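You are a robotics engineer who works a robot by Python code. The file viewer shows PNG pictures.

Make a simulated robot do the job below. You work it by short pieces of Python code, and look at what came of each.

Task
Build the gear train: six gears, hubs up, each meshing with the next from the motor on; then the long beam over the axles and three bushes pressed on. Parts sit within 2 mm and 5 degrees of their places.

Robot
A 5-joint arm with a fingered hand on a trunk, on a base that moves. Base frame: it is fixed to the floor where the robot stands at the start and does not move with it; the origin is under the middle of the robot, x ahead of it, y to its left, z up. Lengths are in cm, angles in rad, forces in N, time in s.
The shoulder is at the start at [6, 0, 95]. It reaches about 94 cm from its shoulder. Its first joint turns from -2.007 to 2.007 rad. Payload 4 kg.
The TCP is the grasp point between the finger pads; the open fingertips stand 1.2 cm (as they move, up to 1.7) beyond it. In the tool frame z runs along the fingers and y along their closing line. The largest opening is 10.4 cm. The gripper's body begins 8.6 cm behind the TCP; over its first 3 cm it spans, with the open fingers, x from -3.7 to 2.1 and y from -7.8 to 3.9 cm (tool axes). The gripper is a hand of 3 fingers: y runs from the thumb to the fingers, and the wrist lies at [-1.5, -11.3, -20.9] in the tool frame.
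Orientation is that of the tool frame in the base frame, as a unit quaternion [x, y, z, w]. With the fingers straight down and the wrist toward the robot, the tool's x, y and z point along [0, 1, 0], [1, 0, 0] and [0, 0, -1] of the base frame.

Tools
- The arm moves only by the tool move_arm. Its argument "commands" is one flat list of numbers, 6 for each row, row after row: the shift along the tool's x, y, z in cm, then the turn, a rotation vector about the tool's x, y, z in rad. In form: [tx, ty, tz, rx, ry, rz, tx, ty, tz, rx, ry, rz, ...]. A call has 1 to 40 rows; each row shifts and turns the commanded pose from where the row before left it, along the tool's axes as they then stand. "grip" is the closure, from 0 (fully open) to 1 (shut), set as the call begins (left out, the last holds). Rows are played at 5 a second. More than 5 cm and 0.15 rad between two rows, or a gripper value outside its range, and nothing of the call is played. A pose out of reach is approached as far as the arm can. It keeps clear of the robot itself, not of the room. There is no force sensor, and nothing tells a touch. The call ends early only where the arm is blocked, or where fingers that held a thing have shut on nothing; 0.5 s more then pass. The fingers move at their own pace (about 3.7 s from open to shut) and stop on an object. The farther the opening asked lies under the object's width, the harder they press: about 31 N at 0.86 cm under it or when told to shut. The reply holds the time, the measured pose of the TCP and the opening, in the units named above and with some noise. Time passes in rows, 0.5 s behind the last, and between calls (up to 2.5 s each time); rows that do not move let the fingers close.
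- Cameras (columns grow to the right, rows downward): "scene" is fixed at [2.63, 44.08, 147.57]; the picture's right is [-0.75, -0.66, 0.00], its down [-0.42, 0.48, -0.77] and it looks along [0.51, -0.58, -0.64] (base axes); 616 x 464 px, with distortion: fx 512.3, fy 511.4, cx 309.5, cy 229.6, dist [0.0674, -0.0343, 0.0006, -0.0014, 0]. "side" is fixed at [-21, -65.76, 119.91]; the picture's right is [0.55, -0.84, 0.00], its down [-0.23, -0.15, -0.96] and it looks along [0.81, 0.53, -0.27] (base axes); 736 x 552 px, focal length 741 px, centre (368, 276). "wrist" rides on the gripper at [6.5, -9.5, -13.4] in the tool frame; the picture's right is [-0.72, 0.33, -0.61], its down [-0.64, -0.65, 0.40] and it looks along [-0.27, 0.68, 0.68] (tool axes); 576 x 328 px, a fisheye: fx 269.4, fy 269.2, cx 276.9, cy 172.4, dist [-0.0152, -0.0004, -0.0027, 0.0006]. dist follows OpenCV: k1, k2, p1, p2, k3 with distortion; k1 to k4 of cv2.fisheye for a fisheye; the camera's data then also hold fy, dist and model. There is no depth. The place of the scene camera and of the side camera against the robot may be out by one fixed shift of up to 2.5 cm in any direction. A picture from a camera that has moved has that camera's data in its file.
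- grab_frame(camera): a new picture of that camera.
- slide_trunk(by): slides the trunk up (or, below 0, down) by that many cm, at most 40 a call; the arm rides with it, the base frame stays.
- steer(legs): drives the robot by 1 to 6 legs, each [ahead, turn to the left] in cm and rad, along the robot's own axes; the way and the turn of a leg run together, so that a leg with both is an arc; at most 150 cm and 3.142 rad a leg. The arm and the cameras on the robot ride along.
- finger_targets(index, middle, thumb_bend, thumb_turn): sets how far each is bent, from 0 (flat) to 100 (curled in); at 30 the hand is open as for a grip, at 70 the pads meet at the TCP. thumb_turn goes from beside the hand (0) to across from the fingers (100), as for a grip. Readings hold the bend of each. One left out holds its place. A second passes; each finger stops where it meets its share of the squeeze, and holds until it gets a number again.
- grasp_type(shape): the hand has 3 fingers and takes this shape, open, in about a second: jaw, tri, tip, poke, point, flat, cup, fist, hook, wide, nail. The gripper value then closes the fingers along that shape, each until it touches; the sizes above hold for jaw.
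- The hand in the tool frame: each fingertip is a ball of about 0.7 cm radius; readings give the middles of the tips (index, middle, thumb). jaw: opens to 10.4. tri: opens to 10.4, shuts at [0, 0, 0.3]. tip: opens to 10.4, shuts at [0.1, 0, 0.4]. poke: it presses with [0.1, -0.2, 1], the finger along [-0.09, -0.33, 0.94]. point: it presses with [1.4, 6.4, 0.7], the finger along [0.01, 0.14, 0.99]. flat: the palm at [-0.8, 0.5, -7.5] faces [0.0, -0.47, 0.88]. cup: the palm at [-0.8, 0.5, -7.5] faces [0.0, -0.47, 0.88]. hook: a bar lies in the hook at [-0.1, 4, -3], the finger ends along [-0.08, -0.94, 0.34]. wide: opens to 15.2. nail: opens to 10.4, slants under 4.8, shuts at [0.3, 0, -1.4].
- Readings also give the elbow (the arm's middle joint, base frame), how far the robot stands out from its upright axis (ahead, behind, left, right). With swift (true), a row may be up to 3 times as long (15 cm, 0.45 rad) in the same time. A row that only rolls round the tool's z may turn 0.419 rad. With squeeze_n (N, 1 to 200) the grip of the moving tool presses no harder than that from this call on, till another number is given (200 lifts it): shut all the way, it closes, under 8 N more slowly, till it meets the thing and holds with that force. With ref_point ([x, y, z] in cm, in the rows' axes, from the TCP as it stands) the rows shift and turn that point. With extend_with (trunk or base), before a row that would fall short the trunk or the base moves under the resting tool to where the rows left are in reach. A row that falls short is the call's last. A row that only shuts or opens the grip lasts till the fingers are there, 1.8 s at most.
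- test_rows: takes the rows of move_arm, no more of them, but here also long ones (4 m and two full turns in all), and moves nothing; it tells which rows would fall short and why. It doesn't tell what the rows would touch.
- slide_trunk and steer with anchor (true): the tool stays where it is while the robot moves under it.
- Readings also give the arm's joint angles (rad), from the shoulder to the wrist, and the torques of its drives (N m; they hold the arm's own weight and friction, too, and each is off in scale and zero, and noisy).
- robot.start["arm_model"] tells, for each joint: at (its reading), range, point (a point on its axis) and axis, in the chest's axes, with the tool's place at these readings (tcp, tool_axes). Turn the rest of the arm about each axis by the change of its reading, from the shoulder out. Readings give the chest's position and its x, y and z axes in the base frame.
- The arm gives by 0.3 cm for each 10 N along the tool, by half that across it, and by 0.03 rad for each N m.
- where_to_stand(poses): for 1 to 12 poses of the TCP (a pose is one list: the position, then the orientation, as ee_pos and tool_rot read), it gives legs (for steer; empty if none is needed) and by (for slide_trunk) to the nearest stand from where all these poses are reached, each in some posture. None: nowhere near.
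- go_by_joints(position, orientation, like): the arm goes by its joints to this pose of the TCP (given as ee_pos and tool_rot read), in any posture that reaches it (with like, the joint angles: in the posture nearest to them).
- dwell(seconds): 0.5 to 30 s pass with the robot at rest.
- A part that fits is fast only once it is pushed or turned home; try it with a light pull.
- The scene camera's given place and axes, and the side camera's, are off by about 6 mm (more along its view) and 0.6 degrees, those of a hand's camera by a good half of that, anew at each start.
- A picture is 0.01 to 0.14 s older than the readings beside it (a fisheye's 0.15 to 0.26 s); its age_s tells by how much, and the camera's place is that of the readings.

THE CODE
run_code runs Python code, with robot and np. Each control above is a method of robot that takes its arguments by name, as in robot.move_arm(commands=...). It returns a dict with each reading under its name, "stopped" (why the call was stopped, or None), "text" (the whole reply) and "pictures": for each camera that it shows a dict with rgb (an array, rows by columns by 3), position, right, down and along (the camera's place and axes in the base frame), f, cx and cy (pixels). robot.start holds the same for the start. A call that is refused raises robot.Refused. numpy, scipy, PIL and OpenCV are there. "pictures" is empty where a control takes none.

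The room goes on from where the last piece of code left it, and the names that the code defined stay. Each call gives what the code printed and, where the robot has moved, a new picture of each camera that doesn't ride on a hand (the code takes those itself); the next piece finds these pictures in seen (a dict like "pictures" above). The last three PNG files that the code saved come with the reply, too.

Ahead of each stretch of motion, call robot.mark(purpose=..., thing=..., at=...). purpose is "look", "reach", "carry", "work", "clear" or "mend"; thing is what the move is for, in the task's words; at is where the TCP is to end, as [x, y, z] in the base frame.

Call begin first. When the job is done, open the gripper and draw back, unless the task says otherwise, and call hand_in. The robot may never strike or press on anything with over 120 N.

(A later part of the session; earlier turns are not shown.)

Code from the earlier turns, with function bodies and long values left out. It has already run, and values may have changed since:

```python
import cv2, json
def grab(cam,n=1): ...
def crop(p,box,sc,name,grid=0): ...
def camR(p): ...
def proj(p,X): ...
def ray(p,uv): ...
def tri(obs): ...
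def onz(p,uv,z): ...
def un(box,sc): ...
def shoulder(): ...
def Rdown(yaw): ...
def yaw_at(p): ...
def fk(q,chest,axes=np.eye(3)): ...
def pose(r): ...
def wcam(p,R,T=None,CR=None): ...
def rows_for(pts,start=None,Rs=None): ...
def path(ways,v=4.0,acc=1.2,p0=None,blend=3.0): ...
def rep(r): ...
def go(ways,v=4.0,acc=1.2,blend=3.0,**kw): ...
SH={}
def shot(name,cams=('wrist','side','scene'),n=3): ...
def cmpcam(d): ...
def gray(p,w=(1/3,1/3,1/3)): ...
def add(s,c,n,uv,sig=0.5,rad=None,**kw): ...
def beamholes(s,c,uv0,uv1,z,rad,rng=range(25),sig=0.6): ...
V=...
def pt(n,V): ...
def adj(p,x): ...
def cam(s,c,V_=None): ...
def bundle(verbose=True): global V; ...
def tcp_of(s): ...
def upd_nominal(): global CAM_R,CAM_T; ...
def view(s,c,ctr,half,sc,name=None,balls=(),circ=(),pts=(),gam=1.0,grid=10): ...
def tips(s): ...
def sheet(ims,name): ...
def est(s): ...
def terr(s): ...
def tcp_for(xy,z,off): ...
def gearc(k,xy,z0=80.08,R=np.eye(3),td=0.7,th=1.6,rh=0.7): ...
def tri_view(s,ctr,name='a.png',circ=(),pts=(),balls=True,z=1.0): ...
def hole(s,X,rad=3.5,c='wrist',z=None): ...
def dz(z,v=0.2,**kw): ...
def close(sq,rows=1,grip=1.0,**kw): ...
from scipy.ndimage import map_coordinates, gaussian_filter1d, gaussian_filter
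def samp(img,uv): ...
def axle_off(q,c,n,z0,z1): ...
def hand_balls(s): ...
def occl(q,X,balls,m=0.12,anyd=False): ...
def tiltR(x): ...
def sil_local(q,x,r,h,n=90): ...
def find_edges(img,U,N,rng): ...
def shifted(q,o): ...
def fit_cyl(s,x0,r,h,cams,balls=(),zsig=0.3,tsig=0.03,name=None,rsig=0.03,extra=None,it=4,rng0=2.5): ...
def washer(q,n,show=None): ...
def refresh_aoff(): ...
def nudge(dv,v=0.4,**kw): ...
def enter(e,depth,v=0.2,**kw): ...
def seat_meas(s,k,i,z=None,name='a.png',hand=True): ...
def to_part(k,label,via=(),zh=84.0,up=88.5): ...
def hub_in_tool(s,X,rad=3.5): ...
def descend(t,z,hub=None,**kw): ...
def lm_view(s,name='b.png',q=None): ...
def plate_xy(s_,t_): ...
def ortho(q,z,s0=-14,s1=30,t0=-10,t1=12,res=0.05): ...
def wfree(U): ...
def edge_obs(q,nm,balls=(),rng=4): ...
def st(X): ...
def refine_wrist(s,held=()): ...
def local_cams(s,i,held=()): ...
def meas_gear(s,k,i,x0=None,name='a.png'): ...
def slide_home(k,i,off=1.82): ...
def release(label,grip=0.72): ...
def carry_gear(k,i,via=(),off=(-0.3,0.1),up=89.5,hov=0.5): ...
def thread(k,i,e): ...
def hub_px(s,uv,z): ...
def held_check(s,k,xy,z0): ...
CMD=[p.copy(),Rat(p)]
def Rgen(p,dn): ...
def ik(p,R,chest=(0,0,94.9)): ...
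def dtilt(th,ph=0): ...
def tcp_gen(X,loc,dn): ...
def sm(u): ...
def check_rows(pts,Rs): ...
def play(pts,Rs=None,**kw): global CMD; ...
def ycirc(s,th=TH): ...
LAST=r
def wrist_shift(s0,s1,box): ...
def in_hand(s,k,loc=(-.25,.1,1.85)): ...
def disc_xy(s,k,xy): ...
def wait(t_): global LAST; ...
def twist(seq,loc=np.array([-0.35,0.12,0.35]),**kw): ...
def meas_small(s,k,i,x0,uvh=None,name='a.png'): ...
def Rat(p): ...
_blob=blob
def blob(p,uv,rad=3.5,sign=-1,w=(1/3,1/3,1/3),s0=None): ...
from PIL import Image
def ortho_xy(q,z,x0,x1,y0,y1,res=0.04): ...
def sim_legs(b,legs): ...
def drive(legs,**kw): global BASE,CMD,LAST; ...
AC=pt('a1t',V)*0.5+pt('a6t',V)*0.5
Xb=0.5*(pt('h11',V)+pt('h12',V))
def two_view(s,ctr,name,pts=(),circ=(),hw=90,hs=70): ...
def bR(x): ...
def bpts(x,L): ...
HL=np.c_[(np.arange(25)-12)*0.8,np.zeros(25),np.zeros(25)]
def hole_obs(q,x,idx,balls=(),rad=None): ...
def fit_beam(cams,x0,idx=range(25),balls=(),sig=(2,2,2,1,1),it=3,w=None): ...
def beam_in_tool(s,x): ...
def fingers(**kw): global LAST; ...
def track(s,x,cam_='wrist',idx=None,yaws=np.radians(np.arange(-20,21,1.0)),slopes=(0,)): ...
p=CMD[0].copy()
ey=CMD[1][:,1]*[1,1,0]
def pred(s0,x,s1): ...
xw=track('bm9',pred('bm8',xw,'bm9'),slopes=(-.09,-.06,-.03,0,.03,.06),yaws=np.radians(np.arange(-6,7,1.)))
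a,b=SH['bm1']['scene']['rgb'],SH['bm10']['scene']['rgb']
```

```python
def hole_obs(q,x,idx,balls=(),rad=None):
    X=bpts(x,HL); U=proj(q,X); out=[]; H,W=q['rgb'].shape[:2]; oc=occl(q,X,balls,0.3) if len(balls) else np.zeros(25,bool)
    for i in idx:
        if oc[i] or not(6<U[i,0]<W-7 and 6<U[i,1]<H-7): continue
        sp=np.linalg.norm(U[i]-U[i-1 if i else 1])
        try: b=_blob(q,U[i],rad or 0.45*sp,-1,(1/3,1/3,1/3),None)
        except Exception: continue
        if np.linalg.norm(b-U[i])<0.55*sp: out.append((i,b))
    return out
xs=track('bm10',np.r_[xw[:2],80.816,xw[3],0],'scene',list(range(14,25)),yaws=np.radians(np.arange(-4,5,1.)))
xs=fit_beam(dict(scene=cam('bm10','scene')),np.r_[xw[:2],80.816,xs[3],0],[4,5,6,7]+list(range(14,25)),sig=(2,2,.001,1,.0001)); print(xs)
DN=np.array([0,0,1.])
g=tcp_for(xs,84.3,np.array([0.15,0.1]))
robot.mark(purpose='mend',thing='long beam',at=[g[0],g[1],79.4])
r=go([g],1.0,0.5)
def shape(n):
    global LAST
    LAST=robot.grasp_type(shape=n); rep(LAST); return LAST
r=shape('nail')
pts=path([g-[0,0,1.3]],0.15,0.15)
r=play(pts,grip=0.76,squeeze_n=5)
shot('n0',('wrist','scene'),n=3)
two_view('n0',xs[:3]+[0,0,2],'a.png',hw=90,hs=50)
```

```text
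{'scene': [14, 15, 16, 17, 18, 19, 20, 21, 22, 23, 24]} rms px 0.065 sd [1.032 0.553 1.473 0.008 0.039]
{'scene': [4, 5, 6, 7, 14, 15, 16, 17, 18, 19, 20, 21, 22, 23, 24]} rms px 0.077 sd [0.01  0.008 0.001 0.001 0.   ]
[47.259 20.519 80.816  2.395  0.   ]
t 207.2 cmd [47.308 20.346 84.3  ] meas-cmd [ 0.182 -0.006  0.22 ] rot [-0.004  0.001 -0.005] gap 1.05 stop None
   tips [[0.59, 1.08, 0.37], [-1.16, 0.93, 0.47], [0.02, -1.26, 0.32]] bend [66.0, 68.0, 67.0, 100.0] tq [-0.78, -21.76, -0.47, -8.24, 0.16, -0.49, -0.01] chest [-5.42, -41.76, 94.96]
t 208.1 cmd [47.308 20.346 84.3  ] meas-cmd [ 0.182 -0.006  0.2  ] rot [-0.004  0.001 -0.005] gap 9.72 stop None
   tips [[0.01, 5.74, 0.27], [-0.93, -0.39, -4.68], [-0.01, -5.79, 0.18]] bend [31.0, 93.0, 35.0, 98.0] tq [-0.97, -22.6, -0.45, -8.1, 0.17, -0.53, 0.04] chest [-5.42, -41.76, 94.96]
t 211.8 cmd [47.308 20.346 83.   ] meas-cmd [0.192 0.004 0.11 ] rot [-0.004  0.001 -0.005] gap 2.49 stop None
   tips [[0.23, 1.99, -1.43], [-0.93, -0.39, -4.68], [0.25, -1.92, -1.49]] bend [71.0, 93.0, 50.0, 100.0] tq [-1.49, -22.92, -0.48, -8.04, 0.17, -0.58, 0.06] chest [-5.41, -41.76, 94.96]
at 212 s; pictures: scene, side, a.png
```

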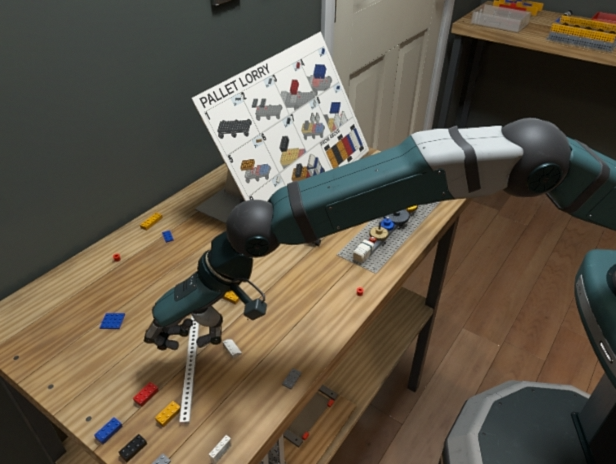

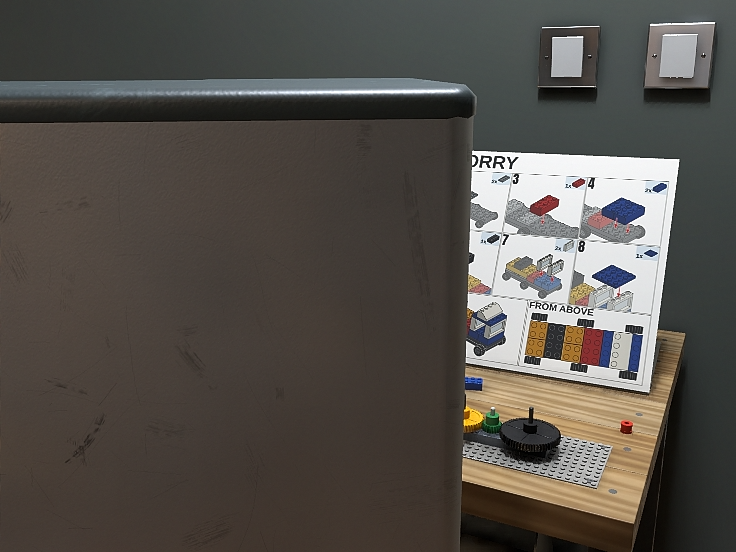

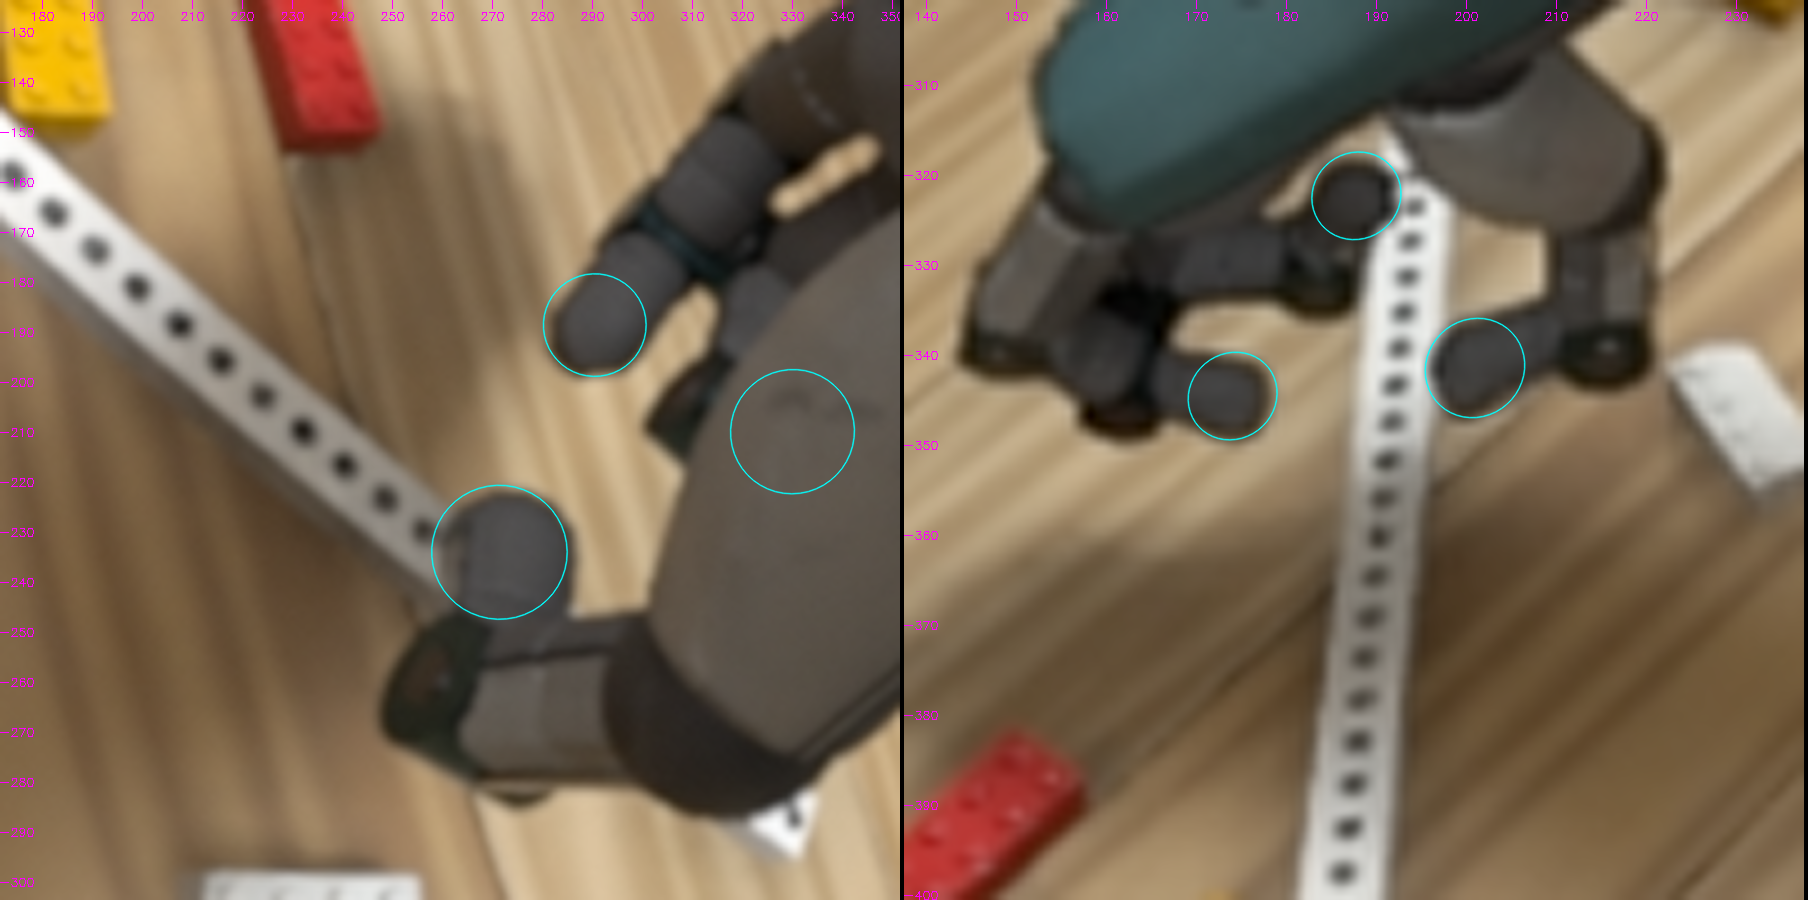

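```python
xw=track('n0',xs-[0,0,.1,0,0],idx=[0]+list(range(12,25)),yaws=np.radians(np.arange(-2,3,1.))); print(xw); cb,db=beam_in_tool('n0',xw)
NP=np.array([0.25,0.03])
if np.linalg.norm(cb[:2]-NP)<0.45:
    dv=CMD[1]@np.r_[cb[:2]-NP,0]; g=CMD[0]+dv; g[2]=79.1
    pts=path([g+[0,0,1.5],g],0.8,0.25,blend=0.4); r=play(pts+[pts[-1]])
    shot('n1',('wrist','scene'),n=3)
    xw=track('n1',xw,idx=list(range(12,25)),yaws=np.radians(np.arange(-2,3,1.))); print(xw); cb,db=beam_in_tool('n1',xw)
    two_view('n1',xs[:3],'a.png',hw=60,hs=40,pts=bpts(xw,HL[::2])); two_view('n1',xs[:3],'b.png',hw=140,hs=70,pts=bpts(xw,HL[::2]))
```

```text
{'wrist': [0, 12, 13, 14, 15, 16, 17, 18, 19, 20, 21, 22, 23, 24]} rms px 0.498 sd [0.012 0.011 0.02  0.003 0.003]
[47.448 20.477 80.635  2.408  0.018]
beam top centre in tool [0.307 0.229 2.535] dir [ 1.     0.025 -0.018] alpha deg -1.41
t 213.7 cmd [47.394 20.534 79.1  ] meas-cmd [ 0.226 -0.084  0.23 ] rot [-0.001  0.003 -0.006] gap 2.52 stop None
   tips [[0.23, 1.99, -1.43], [-0.93, -0.39, -4.68], [0.25, -1.92, -1.49]] bend [71.0, 93.0, 50.0, 100.0] tq [-0.88, -21.48, -0.63, -6.62, 0.17, -0.27, -0.01] chest [-5.43, -41.77, 94.97]
{'wrist': [12, 13, 14, 15, 16, 17, 18, 19, 20, 21, 22, 23, 24]} rms px 0.136 sd [0.017 0.014 0.025 0.005 0.006]
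[47.275 20.509 80.619  2.405  0.012]
beam top centre in tool [ 0.22  -0.026 -1.445] dir [ 1.     0.028 -0.009] alpha deg -1.6
at 214 s; pictures: scene, side, a.png, b.png
```

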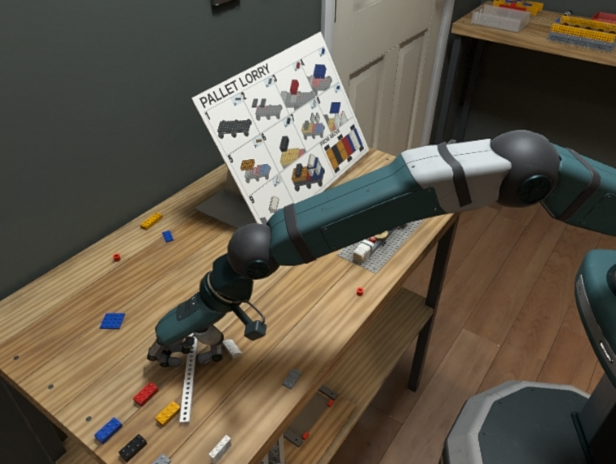

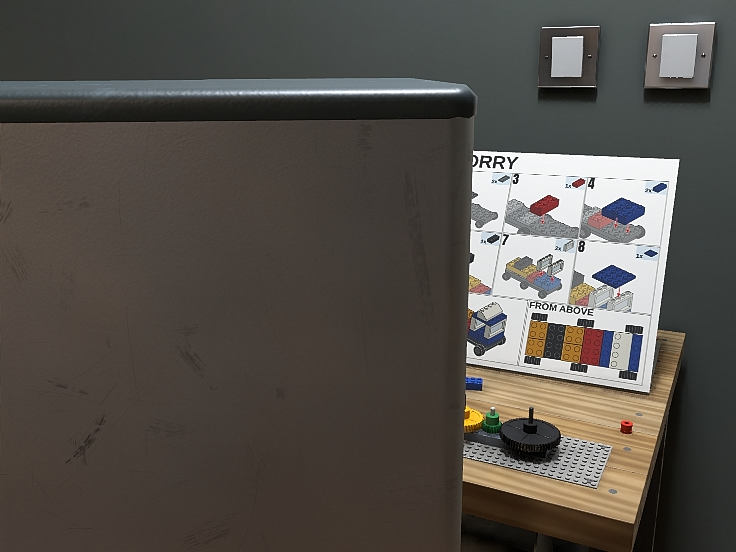

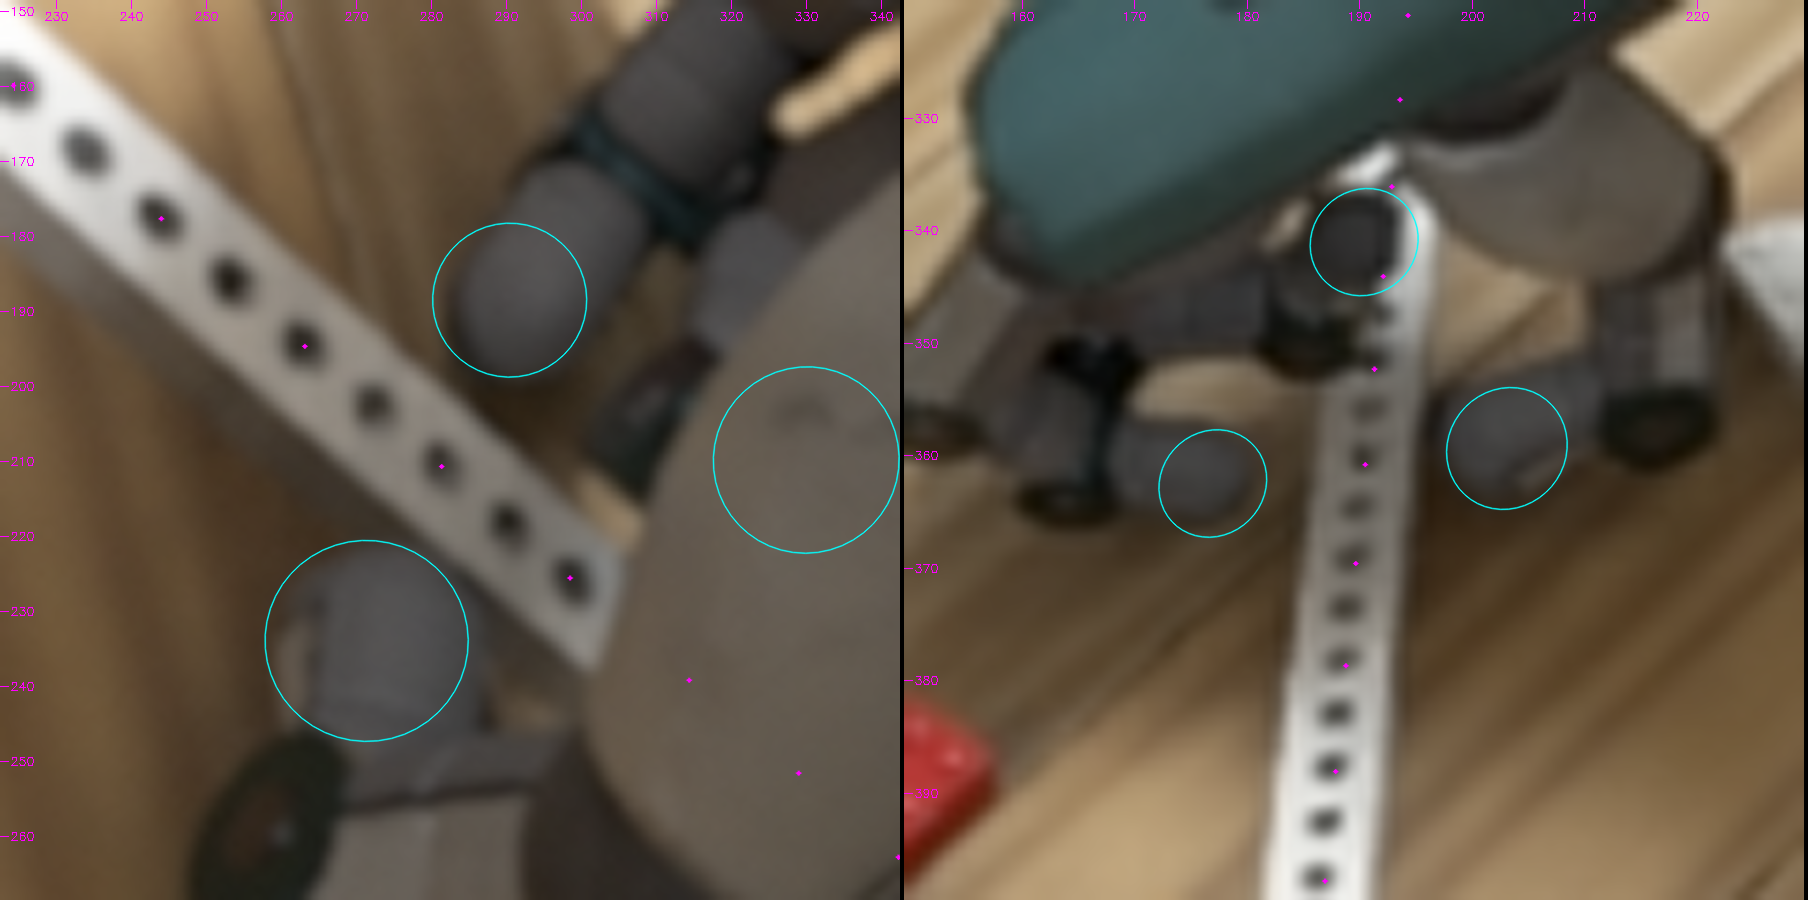

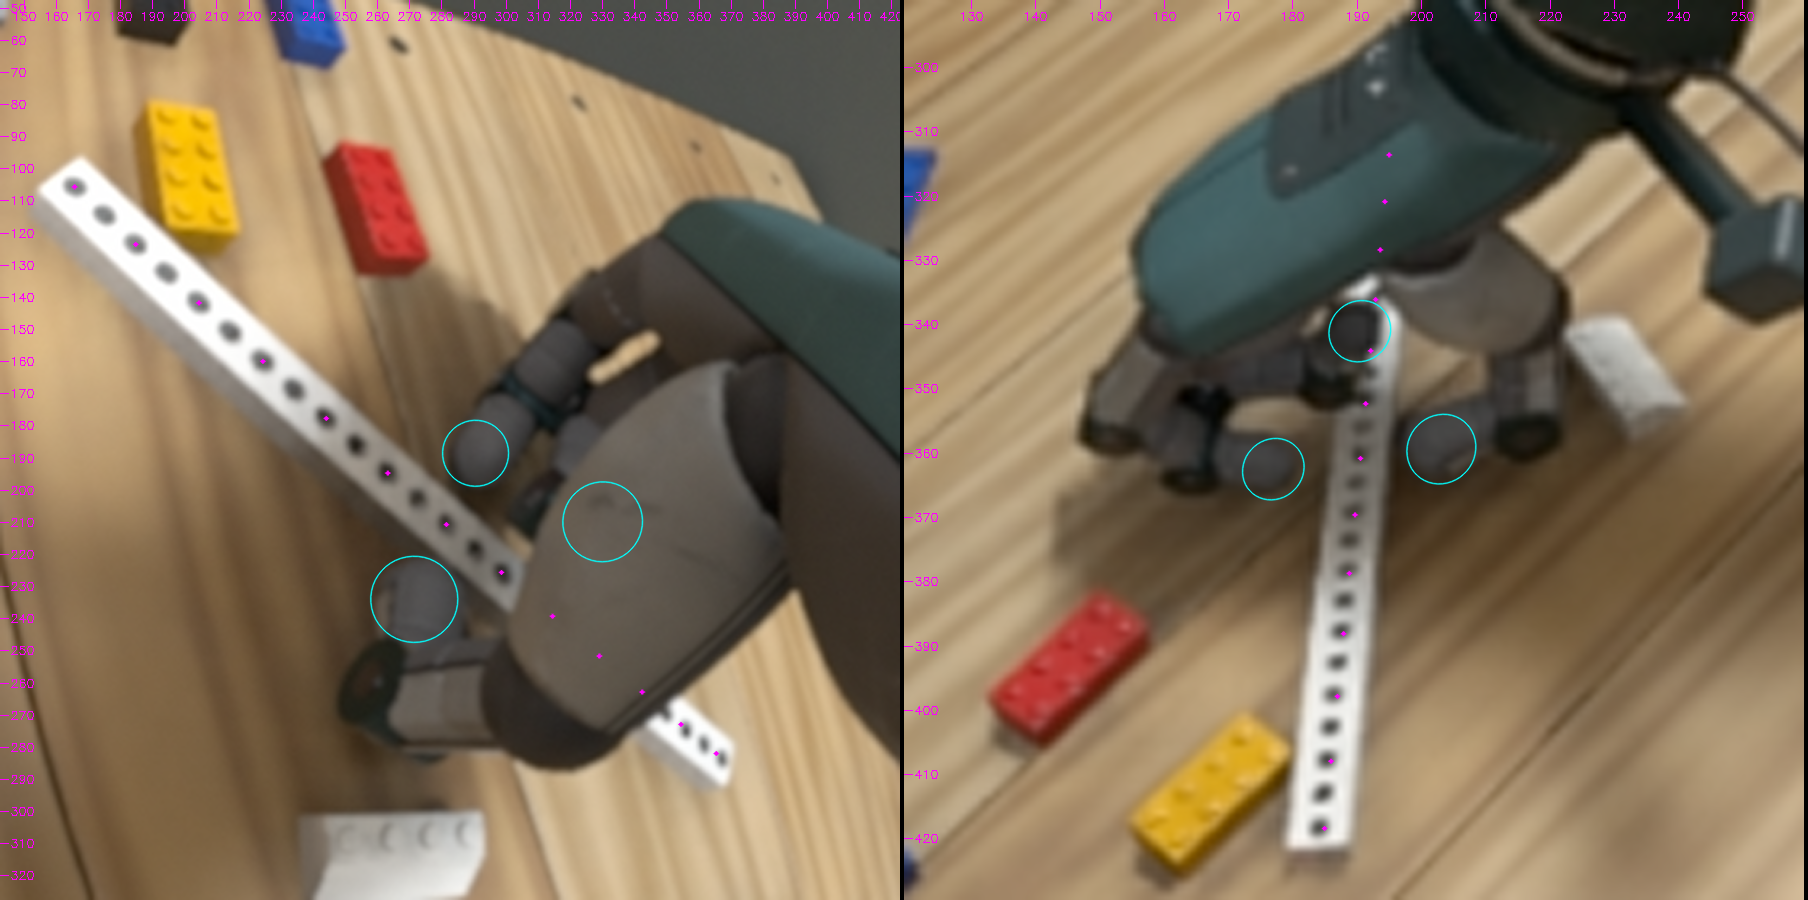

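```python
WI=[0,1,2]+list(range(14,25))
xw=fit_beam(dict(wrist=cam('n1','wrist')),xw,WI); print(xw); beam_in_tool('n1',xw)
r=close(5,3)
shot('n2',('wrist','scene'),n=3)
SL=(-.06,-.03,0,.03,.06); YW=np.radians(np.arange(-6,7,1.))
xw=track('n2',xw,slopes=SL,yaws=YW); print(xw); beam_in_tool('n2',xw); x_n2=xw
two_view('n2',xs[:3],'a.png',hw=60,hs=40,pts=bpts(xw,HL[::2]))
if 0.6<r['finger_gap']<1.7:
    p=CMD[0].copy(); r=play([p+[0,0,z] for z in(0.25,0.55,0.8,0.8)])
    shot('n3',('wrist','scene'),n=3)
    xw=track('n3',pred('n2',xw,'n3'),slopes=SL,yaws=YW); print(xw); beam_in_tool('n3',xw)
    two_view('n3',xs[:3],'b.png',hw=140,hs=70,pts=bpts(xw,HL[::2]))
```

```text
{'wrist': [0, 1, 2, 14, 15, 16, 17, 18, 19, 20, 21, 22, 23, 24]} rms px 0.172 sd [0.008 0.009 0.013 0.001 0.002]
[47.214 20.452 80.704  2.392 -0.002]
beam top centre in tool [ 0.229 -0.109 -1.531] dir [0.999 0.041 0.005] alpha deg -2.37
t 216.0 cmd [47.394 20.534 79.1  ] meas-cmd [0.076 0.046 0.27 ] rot [-0.001  0.003 -0.002] gap 0.8 stop None
   tips [[0.37, 0.72, -1.46], [-0.78, -0.36, -5.34], [0.21, -1.59, -1.49]] bend [75.0, 98.0, 50.0, 100.0] tq [-1.1, -20.3, -0.56, -6.47, 0.19, -0.27, 0.01] chest [-5.44, -41.79, 94.96]
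{'wrist': [0, 1, 2, 14, 15, 16, 17, 18, 19, 20, 21, 22, 23, 24]} rms px 0.146 sd [0.008 0.008 0.013 0.001 0.002]
[47.134 20.374 80.816  2.431 -0.003]
beam top centre in tool [ 0.234 -0.325 -1.534] dir [1.    0.005 0.005] alpha deg -0.29
t 217.1 cmd [47.394 20.534 79.9  ] meas-cmd [ 0.156 -0.024  0.15 ] rot [-0.004  0.001 -0.004] gap 0.75 stop None
   tips [[0.42, 0.8, -1.26], [-0.83, -0.24, -5.67], [0.21, -1.59, -1.49]] bend [75.0, 100.0, 50.0, 100.0] tq [-1.28, -23.16, -0.58, -7.79, 0.19, -0.66, 0.07] chest [-5.42, -41.76, 94.96]
{'wrist': [0, 1, 2, 14, 15, 16, 17, 18, 19, 20, 21, 22, 23, 24]} rms px 0.175 sd [0.008 0.009 0.013 0.001 0.002]
[47.158 20.19  81.298  2.414 -0.032]
beam top centre in tool [ 0.247 -0.281 -1.479] dir [0.999 0.019 0.034] alpha deg -1.11
at 217 s; pictures: scene, side, a.png, b.png
```

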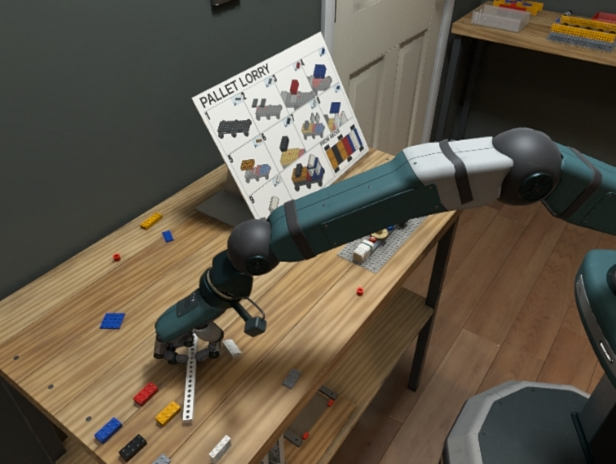

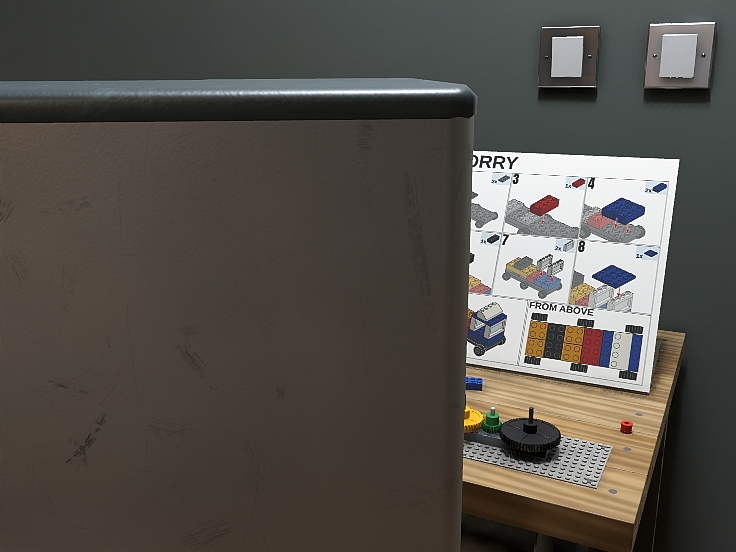

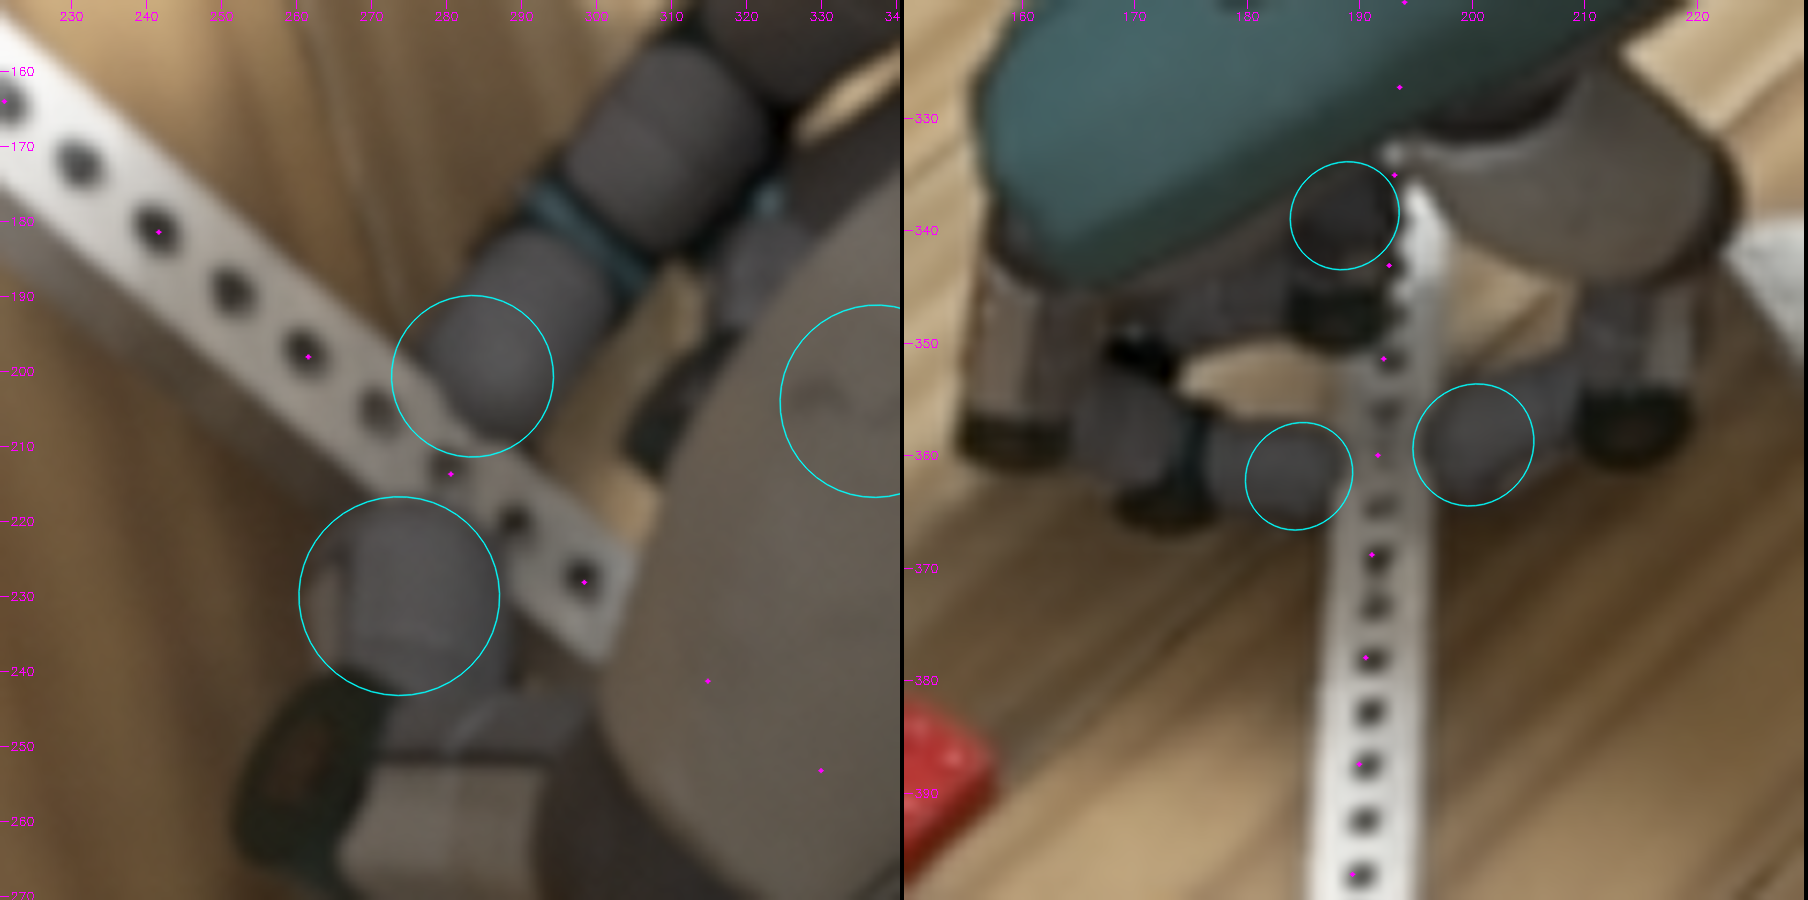

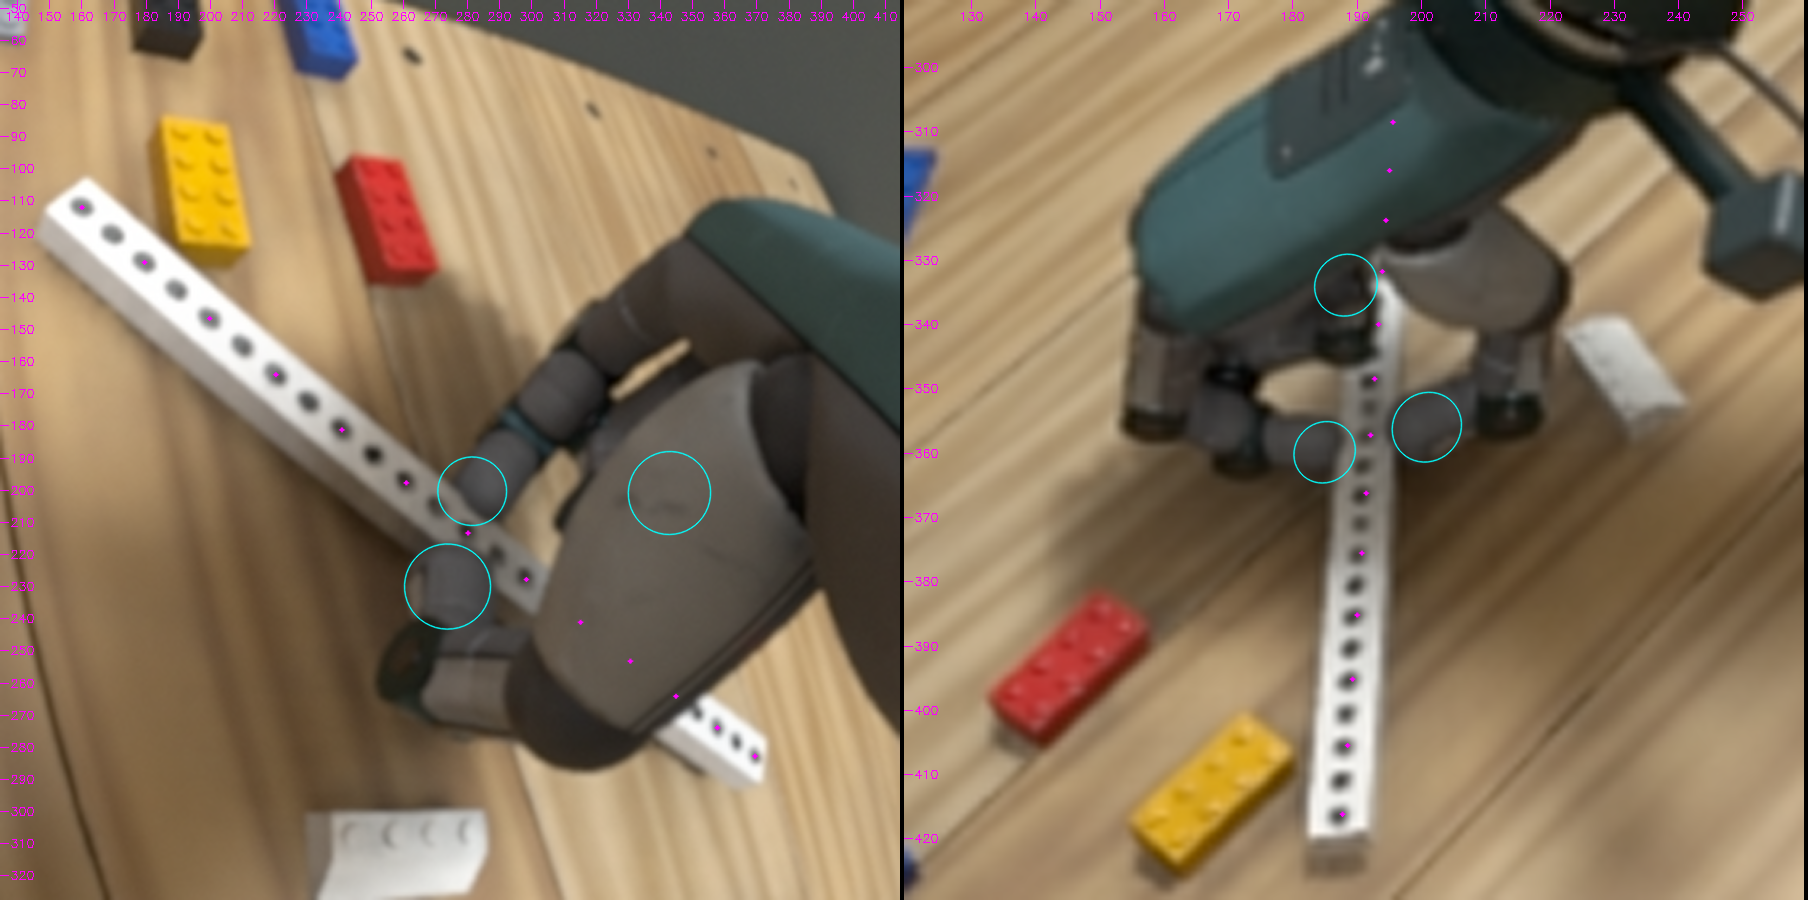

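```python
def beam_strip(q,x,s0=-10.8,s1=10.8,res=0.02):
    # picture straightened along the beam; across: the plane square to the view through the hole line
    R=bR(x[:5]); d=R[:,0]; v=q['position']-x[:3]; v-=(v@d)*d; D=np.linalg.norm(v); v/=D; e=np.cross(v,d)
    S_,T_=np.meshgrid(np.arange(s1,s0,-res),np.arange(-1.3,1.3,res)); U=proj(q,x[:3]+S_.ravel()[:,None]*d+T_.ravel()[:,None]*e).astype(np.float32)
    im=cv2.remap(q['rgb'].astype(np.float32),U[:,0].reshape(S_.shape),U[:,1].reshape(S_.shape),cv2.INTER_CUBIC)
    return im,np.arctan2(v@R[:,1],v@R[:,2]),D
def beam_profile(s,x,c='wrist',rng=(6,9.5)):
    im,ang,D=beam_strip(cam(s,c),x,*rng); ss=np.arange(rng[1],rng[0],-0.02); m=np.abs((ss+0.4)%0.8-0.4)>0.33
    pr=im[:,m,2].mean(1); g=gaussian_filter1d(pr,1.5,order=1); t=np.arange(-1.3,1.3,0.02); a=np.abs(g)
    pk=[i for i in range(1,len(t)-1) if a[i]>a[i-1] and a[i]>=a[i+1] and a[i]>2.5]
    out=[(round(t[i]+0.01*(a[i-1]-a[i+1])/(a[i-1]-2*a[i]+a[i+1]),3),round(float(g[i]),1)) for i in pk]
    print(s,'view angle',round(np.degrees(ang),1),'D',round(D,1),'edges',[(float(a_),b_) for a_,b_ in out]); return out,ang,D
x_n3=xw
shot('n4',('wrist','scene'),n=3); x_n4=track('n4',x_n3,slopes=SL,yaws=YW); beam_in_tool('n4',x_n4)
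r=wait(1.0)
shot('n5',('wrist','scene'),n=3); x_n5=track('n5',x_n4,slopes=SL,yaws=YW); beam_in_tool('n5',x_n5)
x_n1=fit_beam(dict(wrist=cam('n1','wrist')),[47.214,20.452,80.704,2.392,-0.002],WI)
for s_,x_ in (('n1',x_n1),('n2',x_n2),('n3',x_n3),('n4',x_n4),('n5',x_n5)): beam_profile(s_,x_)
Image.fromarray(np.clip(np.vstack([beam_strip(cam(s_,'wrist'),x_)[0] for s_,x_ in (('n1',x_n1),('n2',x_n2),('n3',x_n3),('n4',x_n4),('n5',x_n5))]),0,255).astype(np.uint8)).save('a.png')
two_view('n5',xs[:3],'b.png',hw=140,hs=70)
```

```text
{'wrist': [0, 1, 2, 14, 15, 16, 17, 18, 19, 20, 21, 22, 23, 24]} rms px 0.176 sd [0.008 0.009 0.013 0.001 0.002]
beam top centre in tool [ 0.247 -0.281 -1.48 ] dir [0.999 0.019 0.034] alpha deg -1.11
t 218.1 cmd [47.394 20.534 79.9  ] meas-cmd [ 0.146 -0.014  0.15 ] rot [-0.004  0.001 -0.004] gap 0.75 stop None
   tips [[0.42, 0.8, -1.26], [-0.83, -0.24, -5.67], [0.21, -1.59, -1.49]] bend [75.0, 100.0, 50.0, 100.0] tq [-1.13, -22.77, -0.51, -8.19, 0.19, -0.6, 0.02] chest [-5.42, -41.76, 94.96]
{'wrist': [0, 1, 2, 14, 15, 16, 17, 18, 19, 20, 21, 22, 23, 24]} rms px 0.173 sd [0.008 0.009 0.013 0.001 0.002]
beam top centre in tool [ 0.247 -0.279 -1.477] dir [0.999 0.019 0.034] alpha deg -1.12
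{'wrist': [0, 1, 2, 14, 15, 16, 17, 18, 19, 20, 21, 22, 23, 24]} rms px 0.172 sd [0.008 0.009 0.013 0.001 0.002]
n1 view angle 39.6 D 15.9 edges [(-0.502, 23.8), (0.509, -17.1), (0.961, -2.9)]
n2 view angle 38.3 D 15.7 edges [(-1.108, 2.5), (-0.497, 22.0), (0.506, -15.8), (0.961, -4.3)]
n3 view angle 38.2 D 15.9 edges [(-0.493, 22.8), (0.497, -14.8), (0.977, -9.2)]
n4 view angle 38.2 D 15.9 edges [(-0.491, 22.5), (0.494, -14.9), (0.976, -9.2)]
n5 view angle 38.2 D 15.9 edges [(-0.497, 23.7), (0.506, -14.9), (0.982, -10.8), (1.167, 3.0)]
at 218 s; pictures: scene, side, a.png, b.png
```

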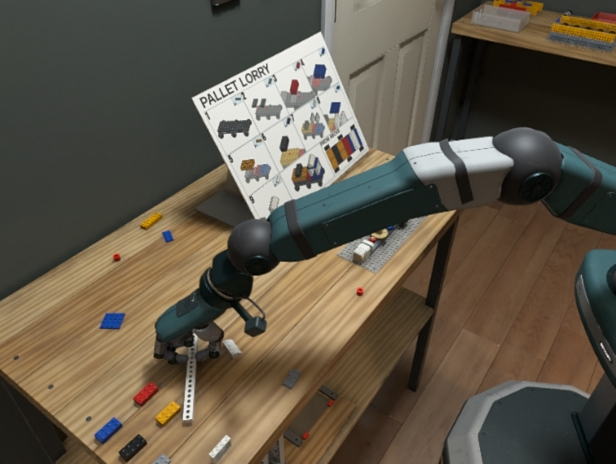

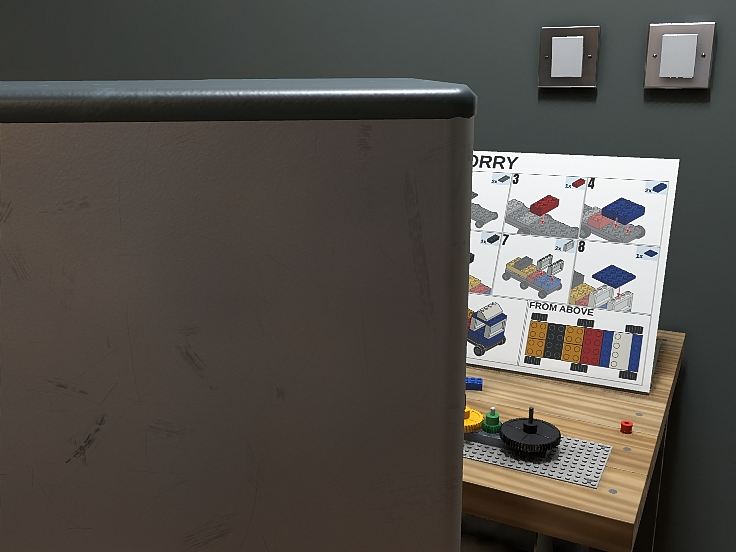

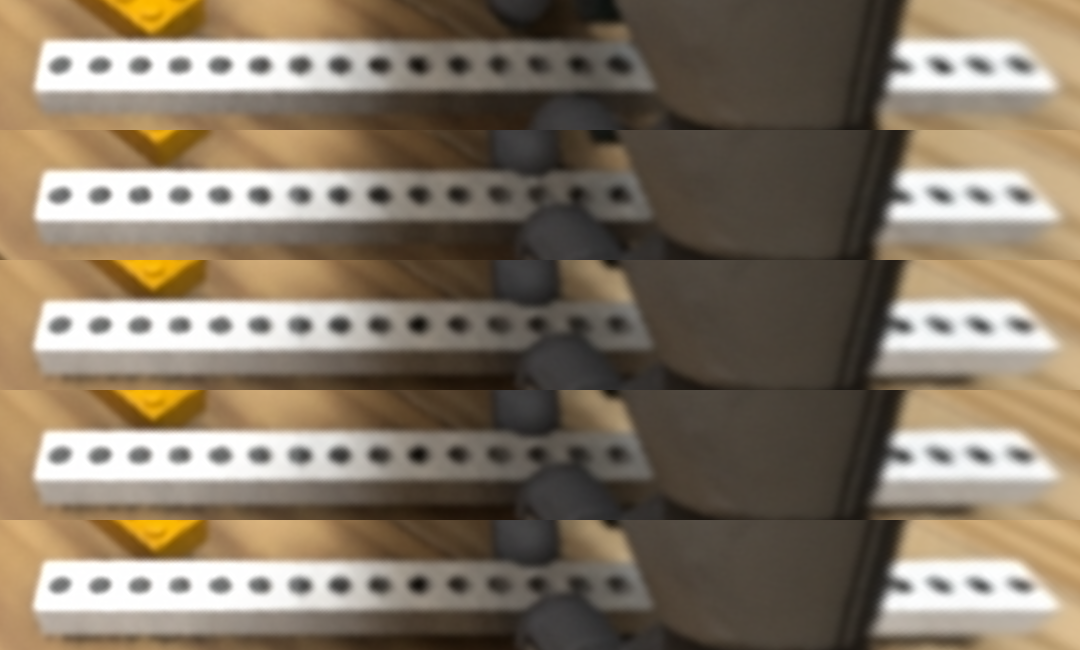

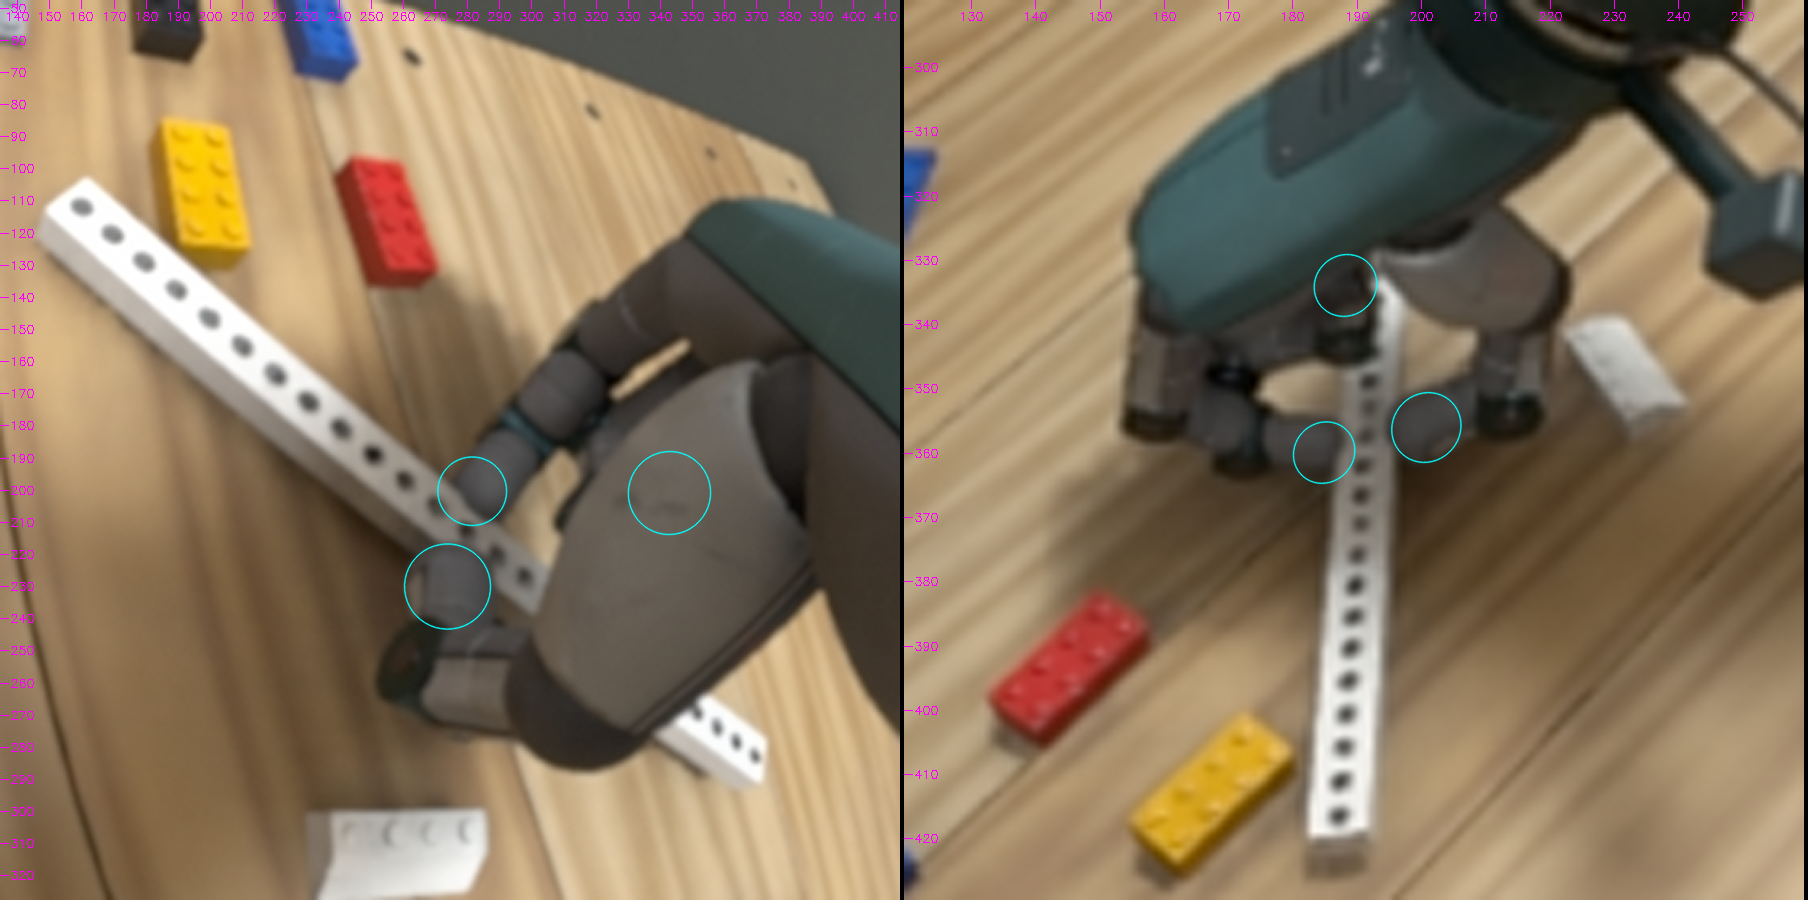

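```python
g=tcp_for(AC,85.0,np.array([0.15,-0.25]))
robot.mark(purpose='carry',thing='long beam',at=[g[0],g[1],82.5])
p=CMD[0].copy()
pts=path([[p[0]-0.2,p[1]-0.4,82.6],[46,8,84.2],[44.8,-6,86.0],[g[0],g[1]+1.0,86.0],g],2.8,0.45,blend=2.5); pts+=[pts[-1]]
check_rows(pts,None)
r=play(pts)
shot('p0',n=4)
xw=track('p0',pred('n5',x_n5,'p0'),slopes=SL,yaws=YW); print(xw); beam_in_tool('p0',xw); beam_profile('p0',xw)
AT=[pt(f'a{i}t',V) for i in range(1,7)]
two_view('p0',AC,'a.png',hw=130,hs=60,pts=AT)
view('p0','side',AT[5],(70,40),10,'b.png',pts=AT);
```

```text
27 rows, max 2.76 0.055
t 223.6 cmd [ 44.29  -32.037  85.   ] meas-cmd [0.04  0.037 0.06 ] rot [ 0.005  0.009 -0.008] gap 0.76 stop None
   tips [[0.42, 0.8, -1.26], [-0.83, -0.24, -5.67], [0.21, -1.59, -1.49]] bend [75.0, 100.0, 50.0, 100.0] tq [-0.75, -9.45, -0.59, -6.77, 0.22, -0.64, 0.02] chest [-5.41, -41.77, 94.96]
{'wrist': [0, 1, 2, 14, 15, 16, 17, 18, 19, 20, 21, 22, 23, 24]} rms px 0.519 sd [0.011 0.004 0.014 0.001 0.002]
[ 44.033 -31.954  86.641   1.701  -0.031]
beam top centre in tool [ 0.221 -0.301 -1.499] dir [ 0.999 -0.031  0.033] alpha deg 1.78
p0 view angle 37.0 D 15.7 edges [(-0.488, 16.7), (0.496, -15.6), (1.175, -3.0)]
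at 224 s; pictures: scene, side, a.png, b.png
```

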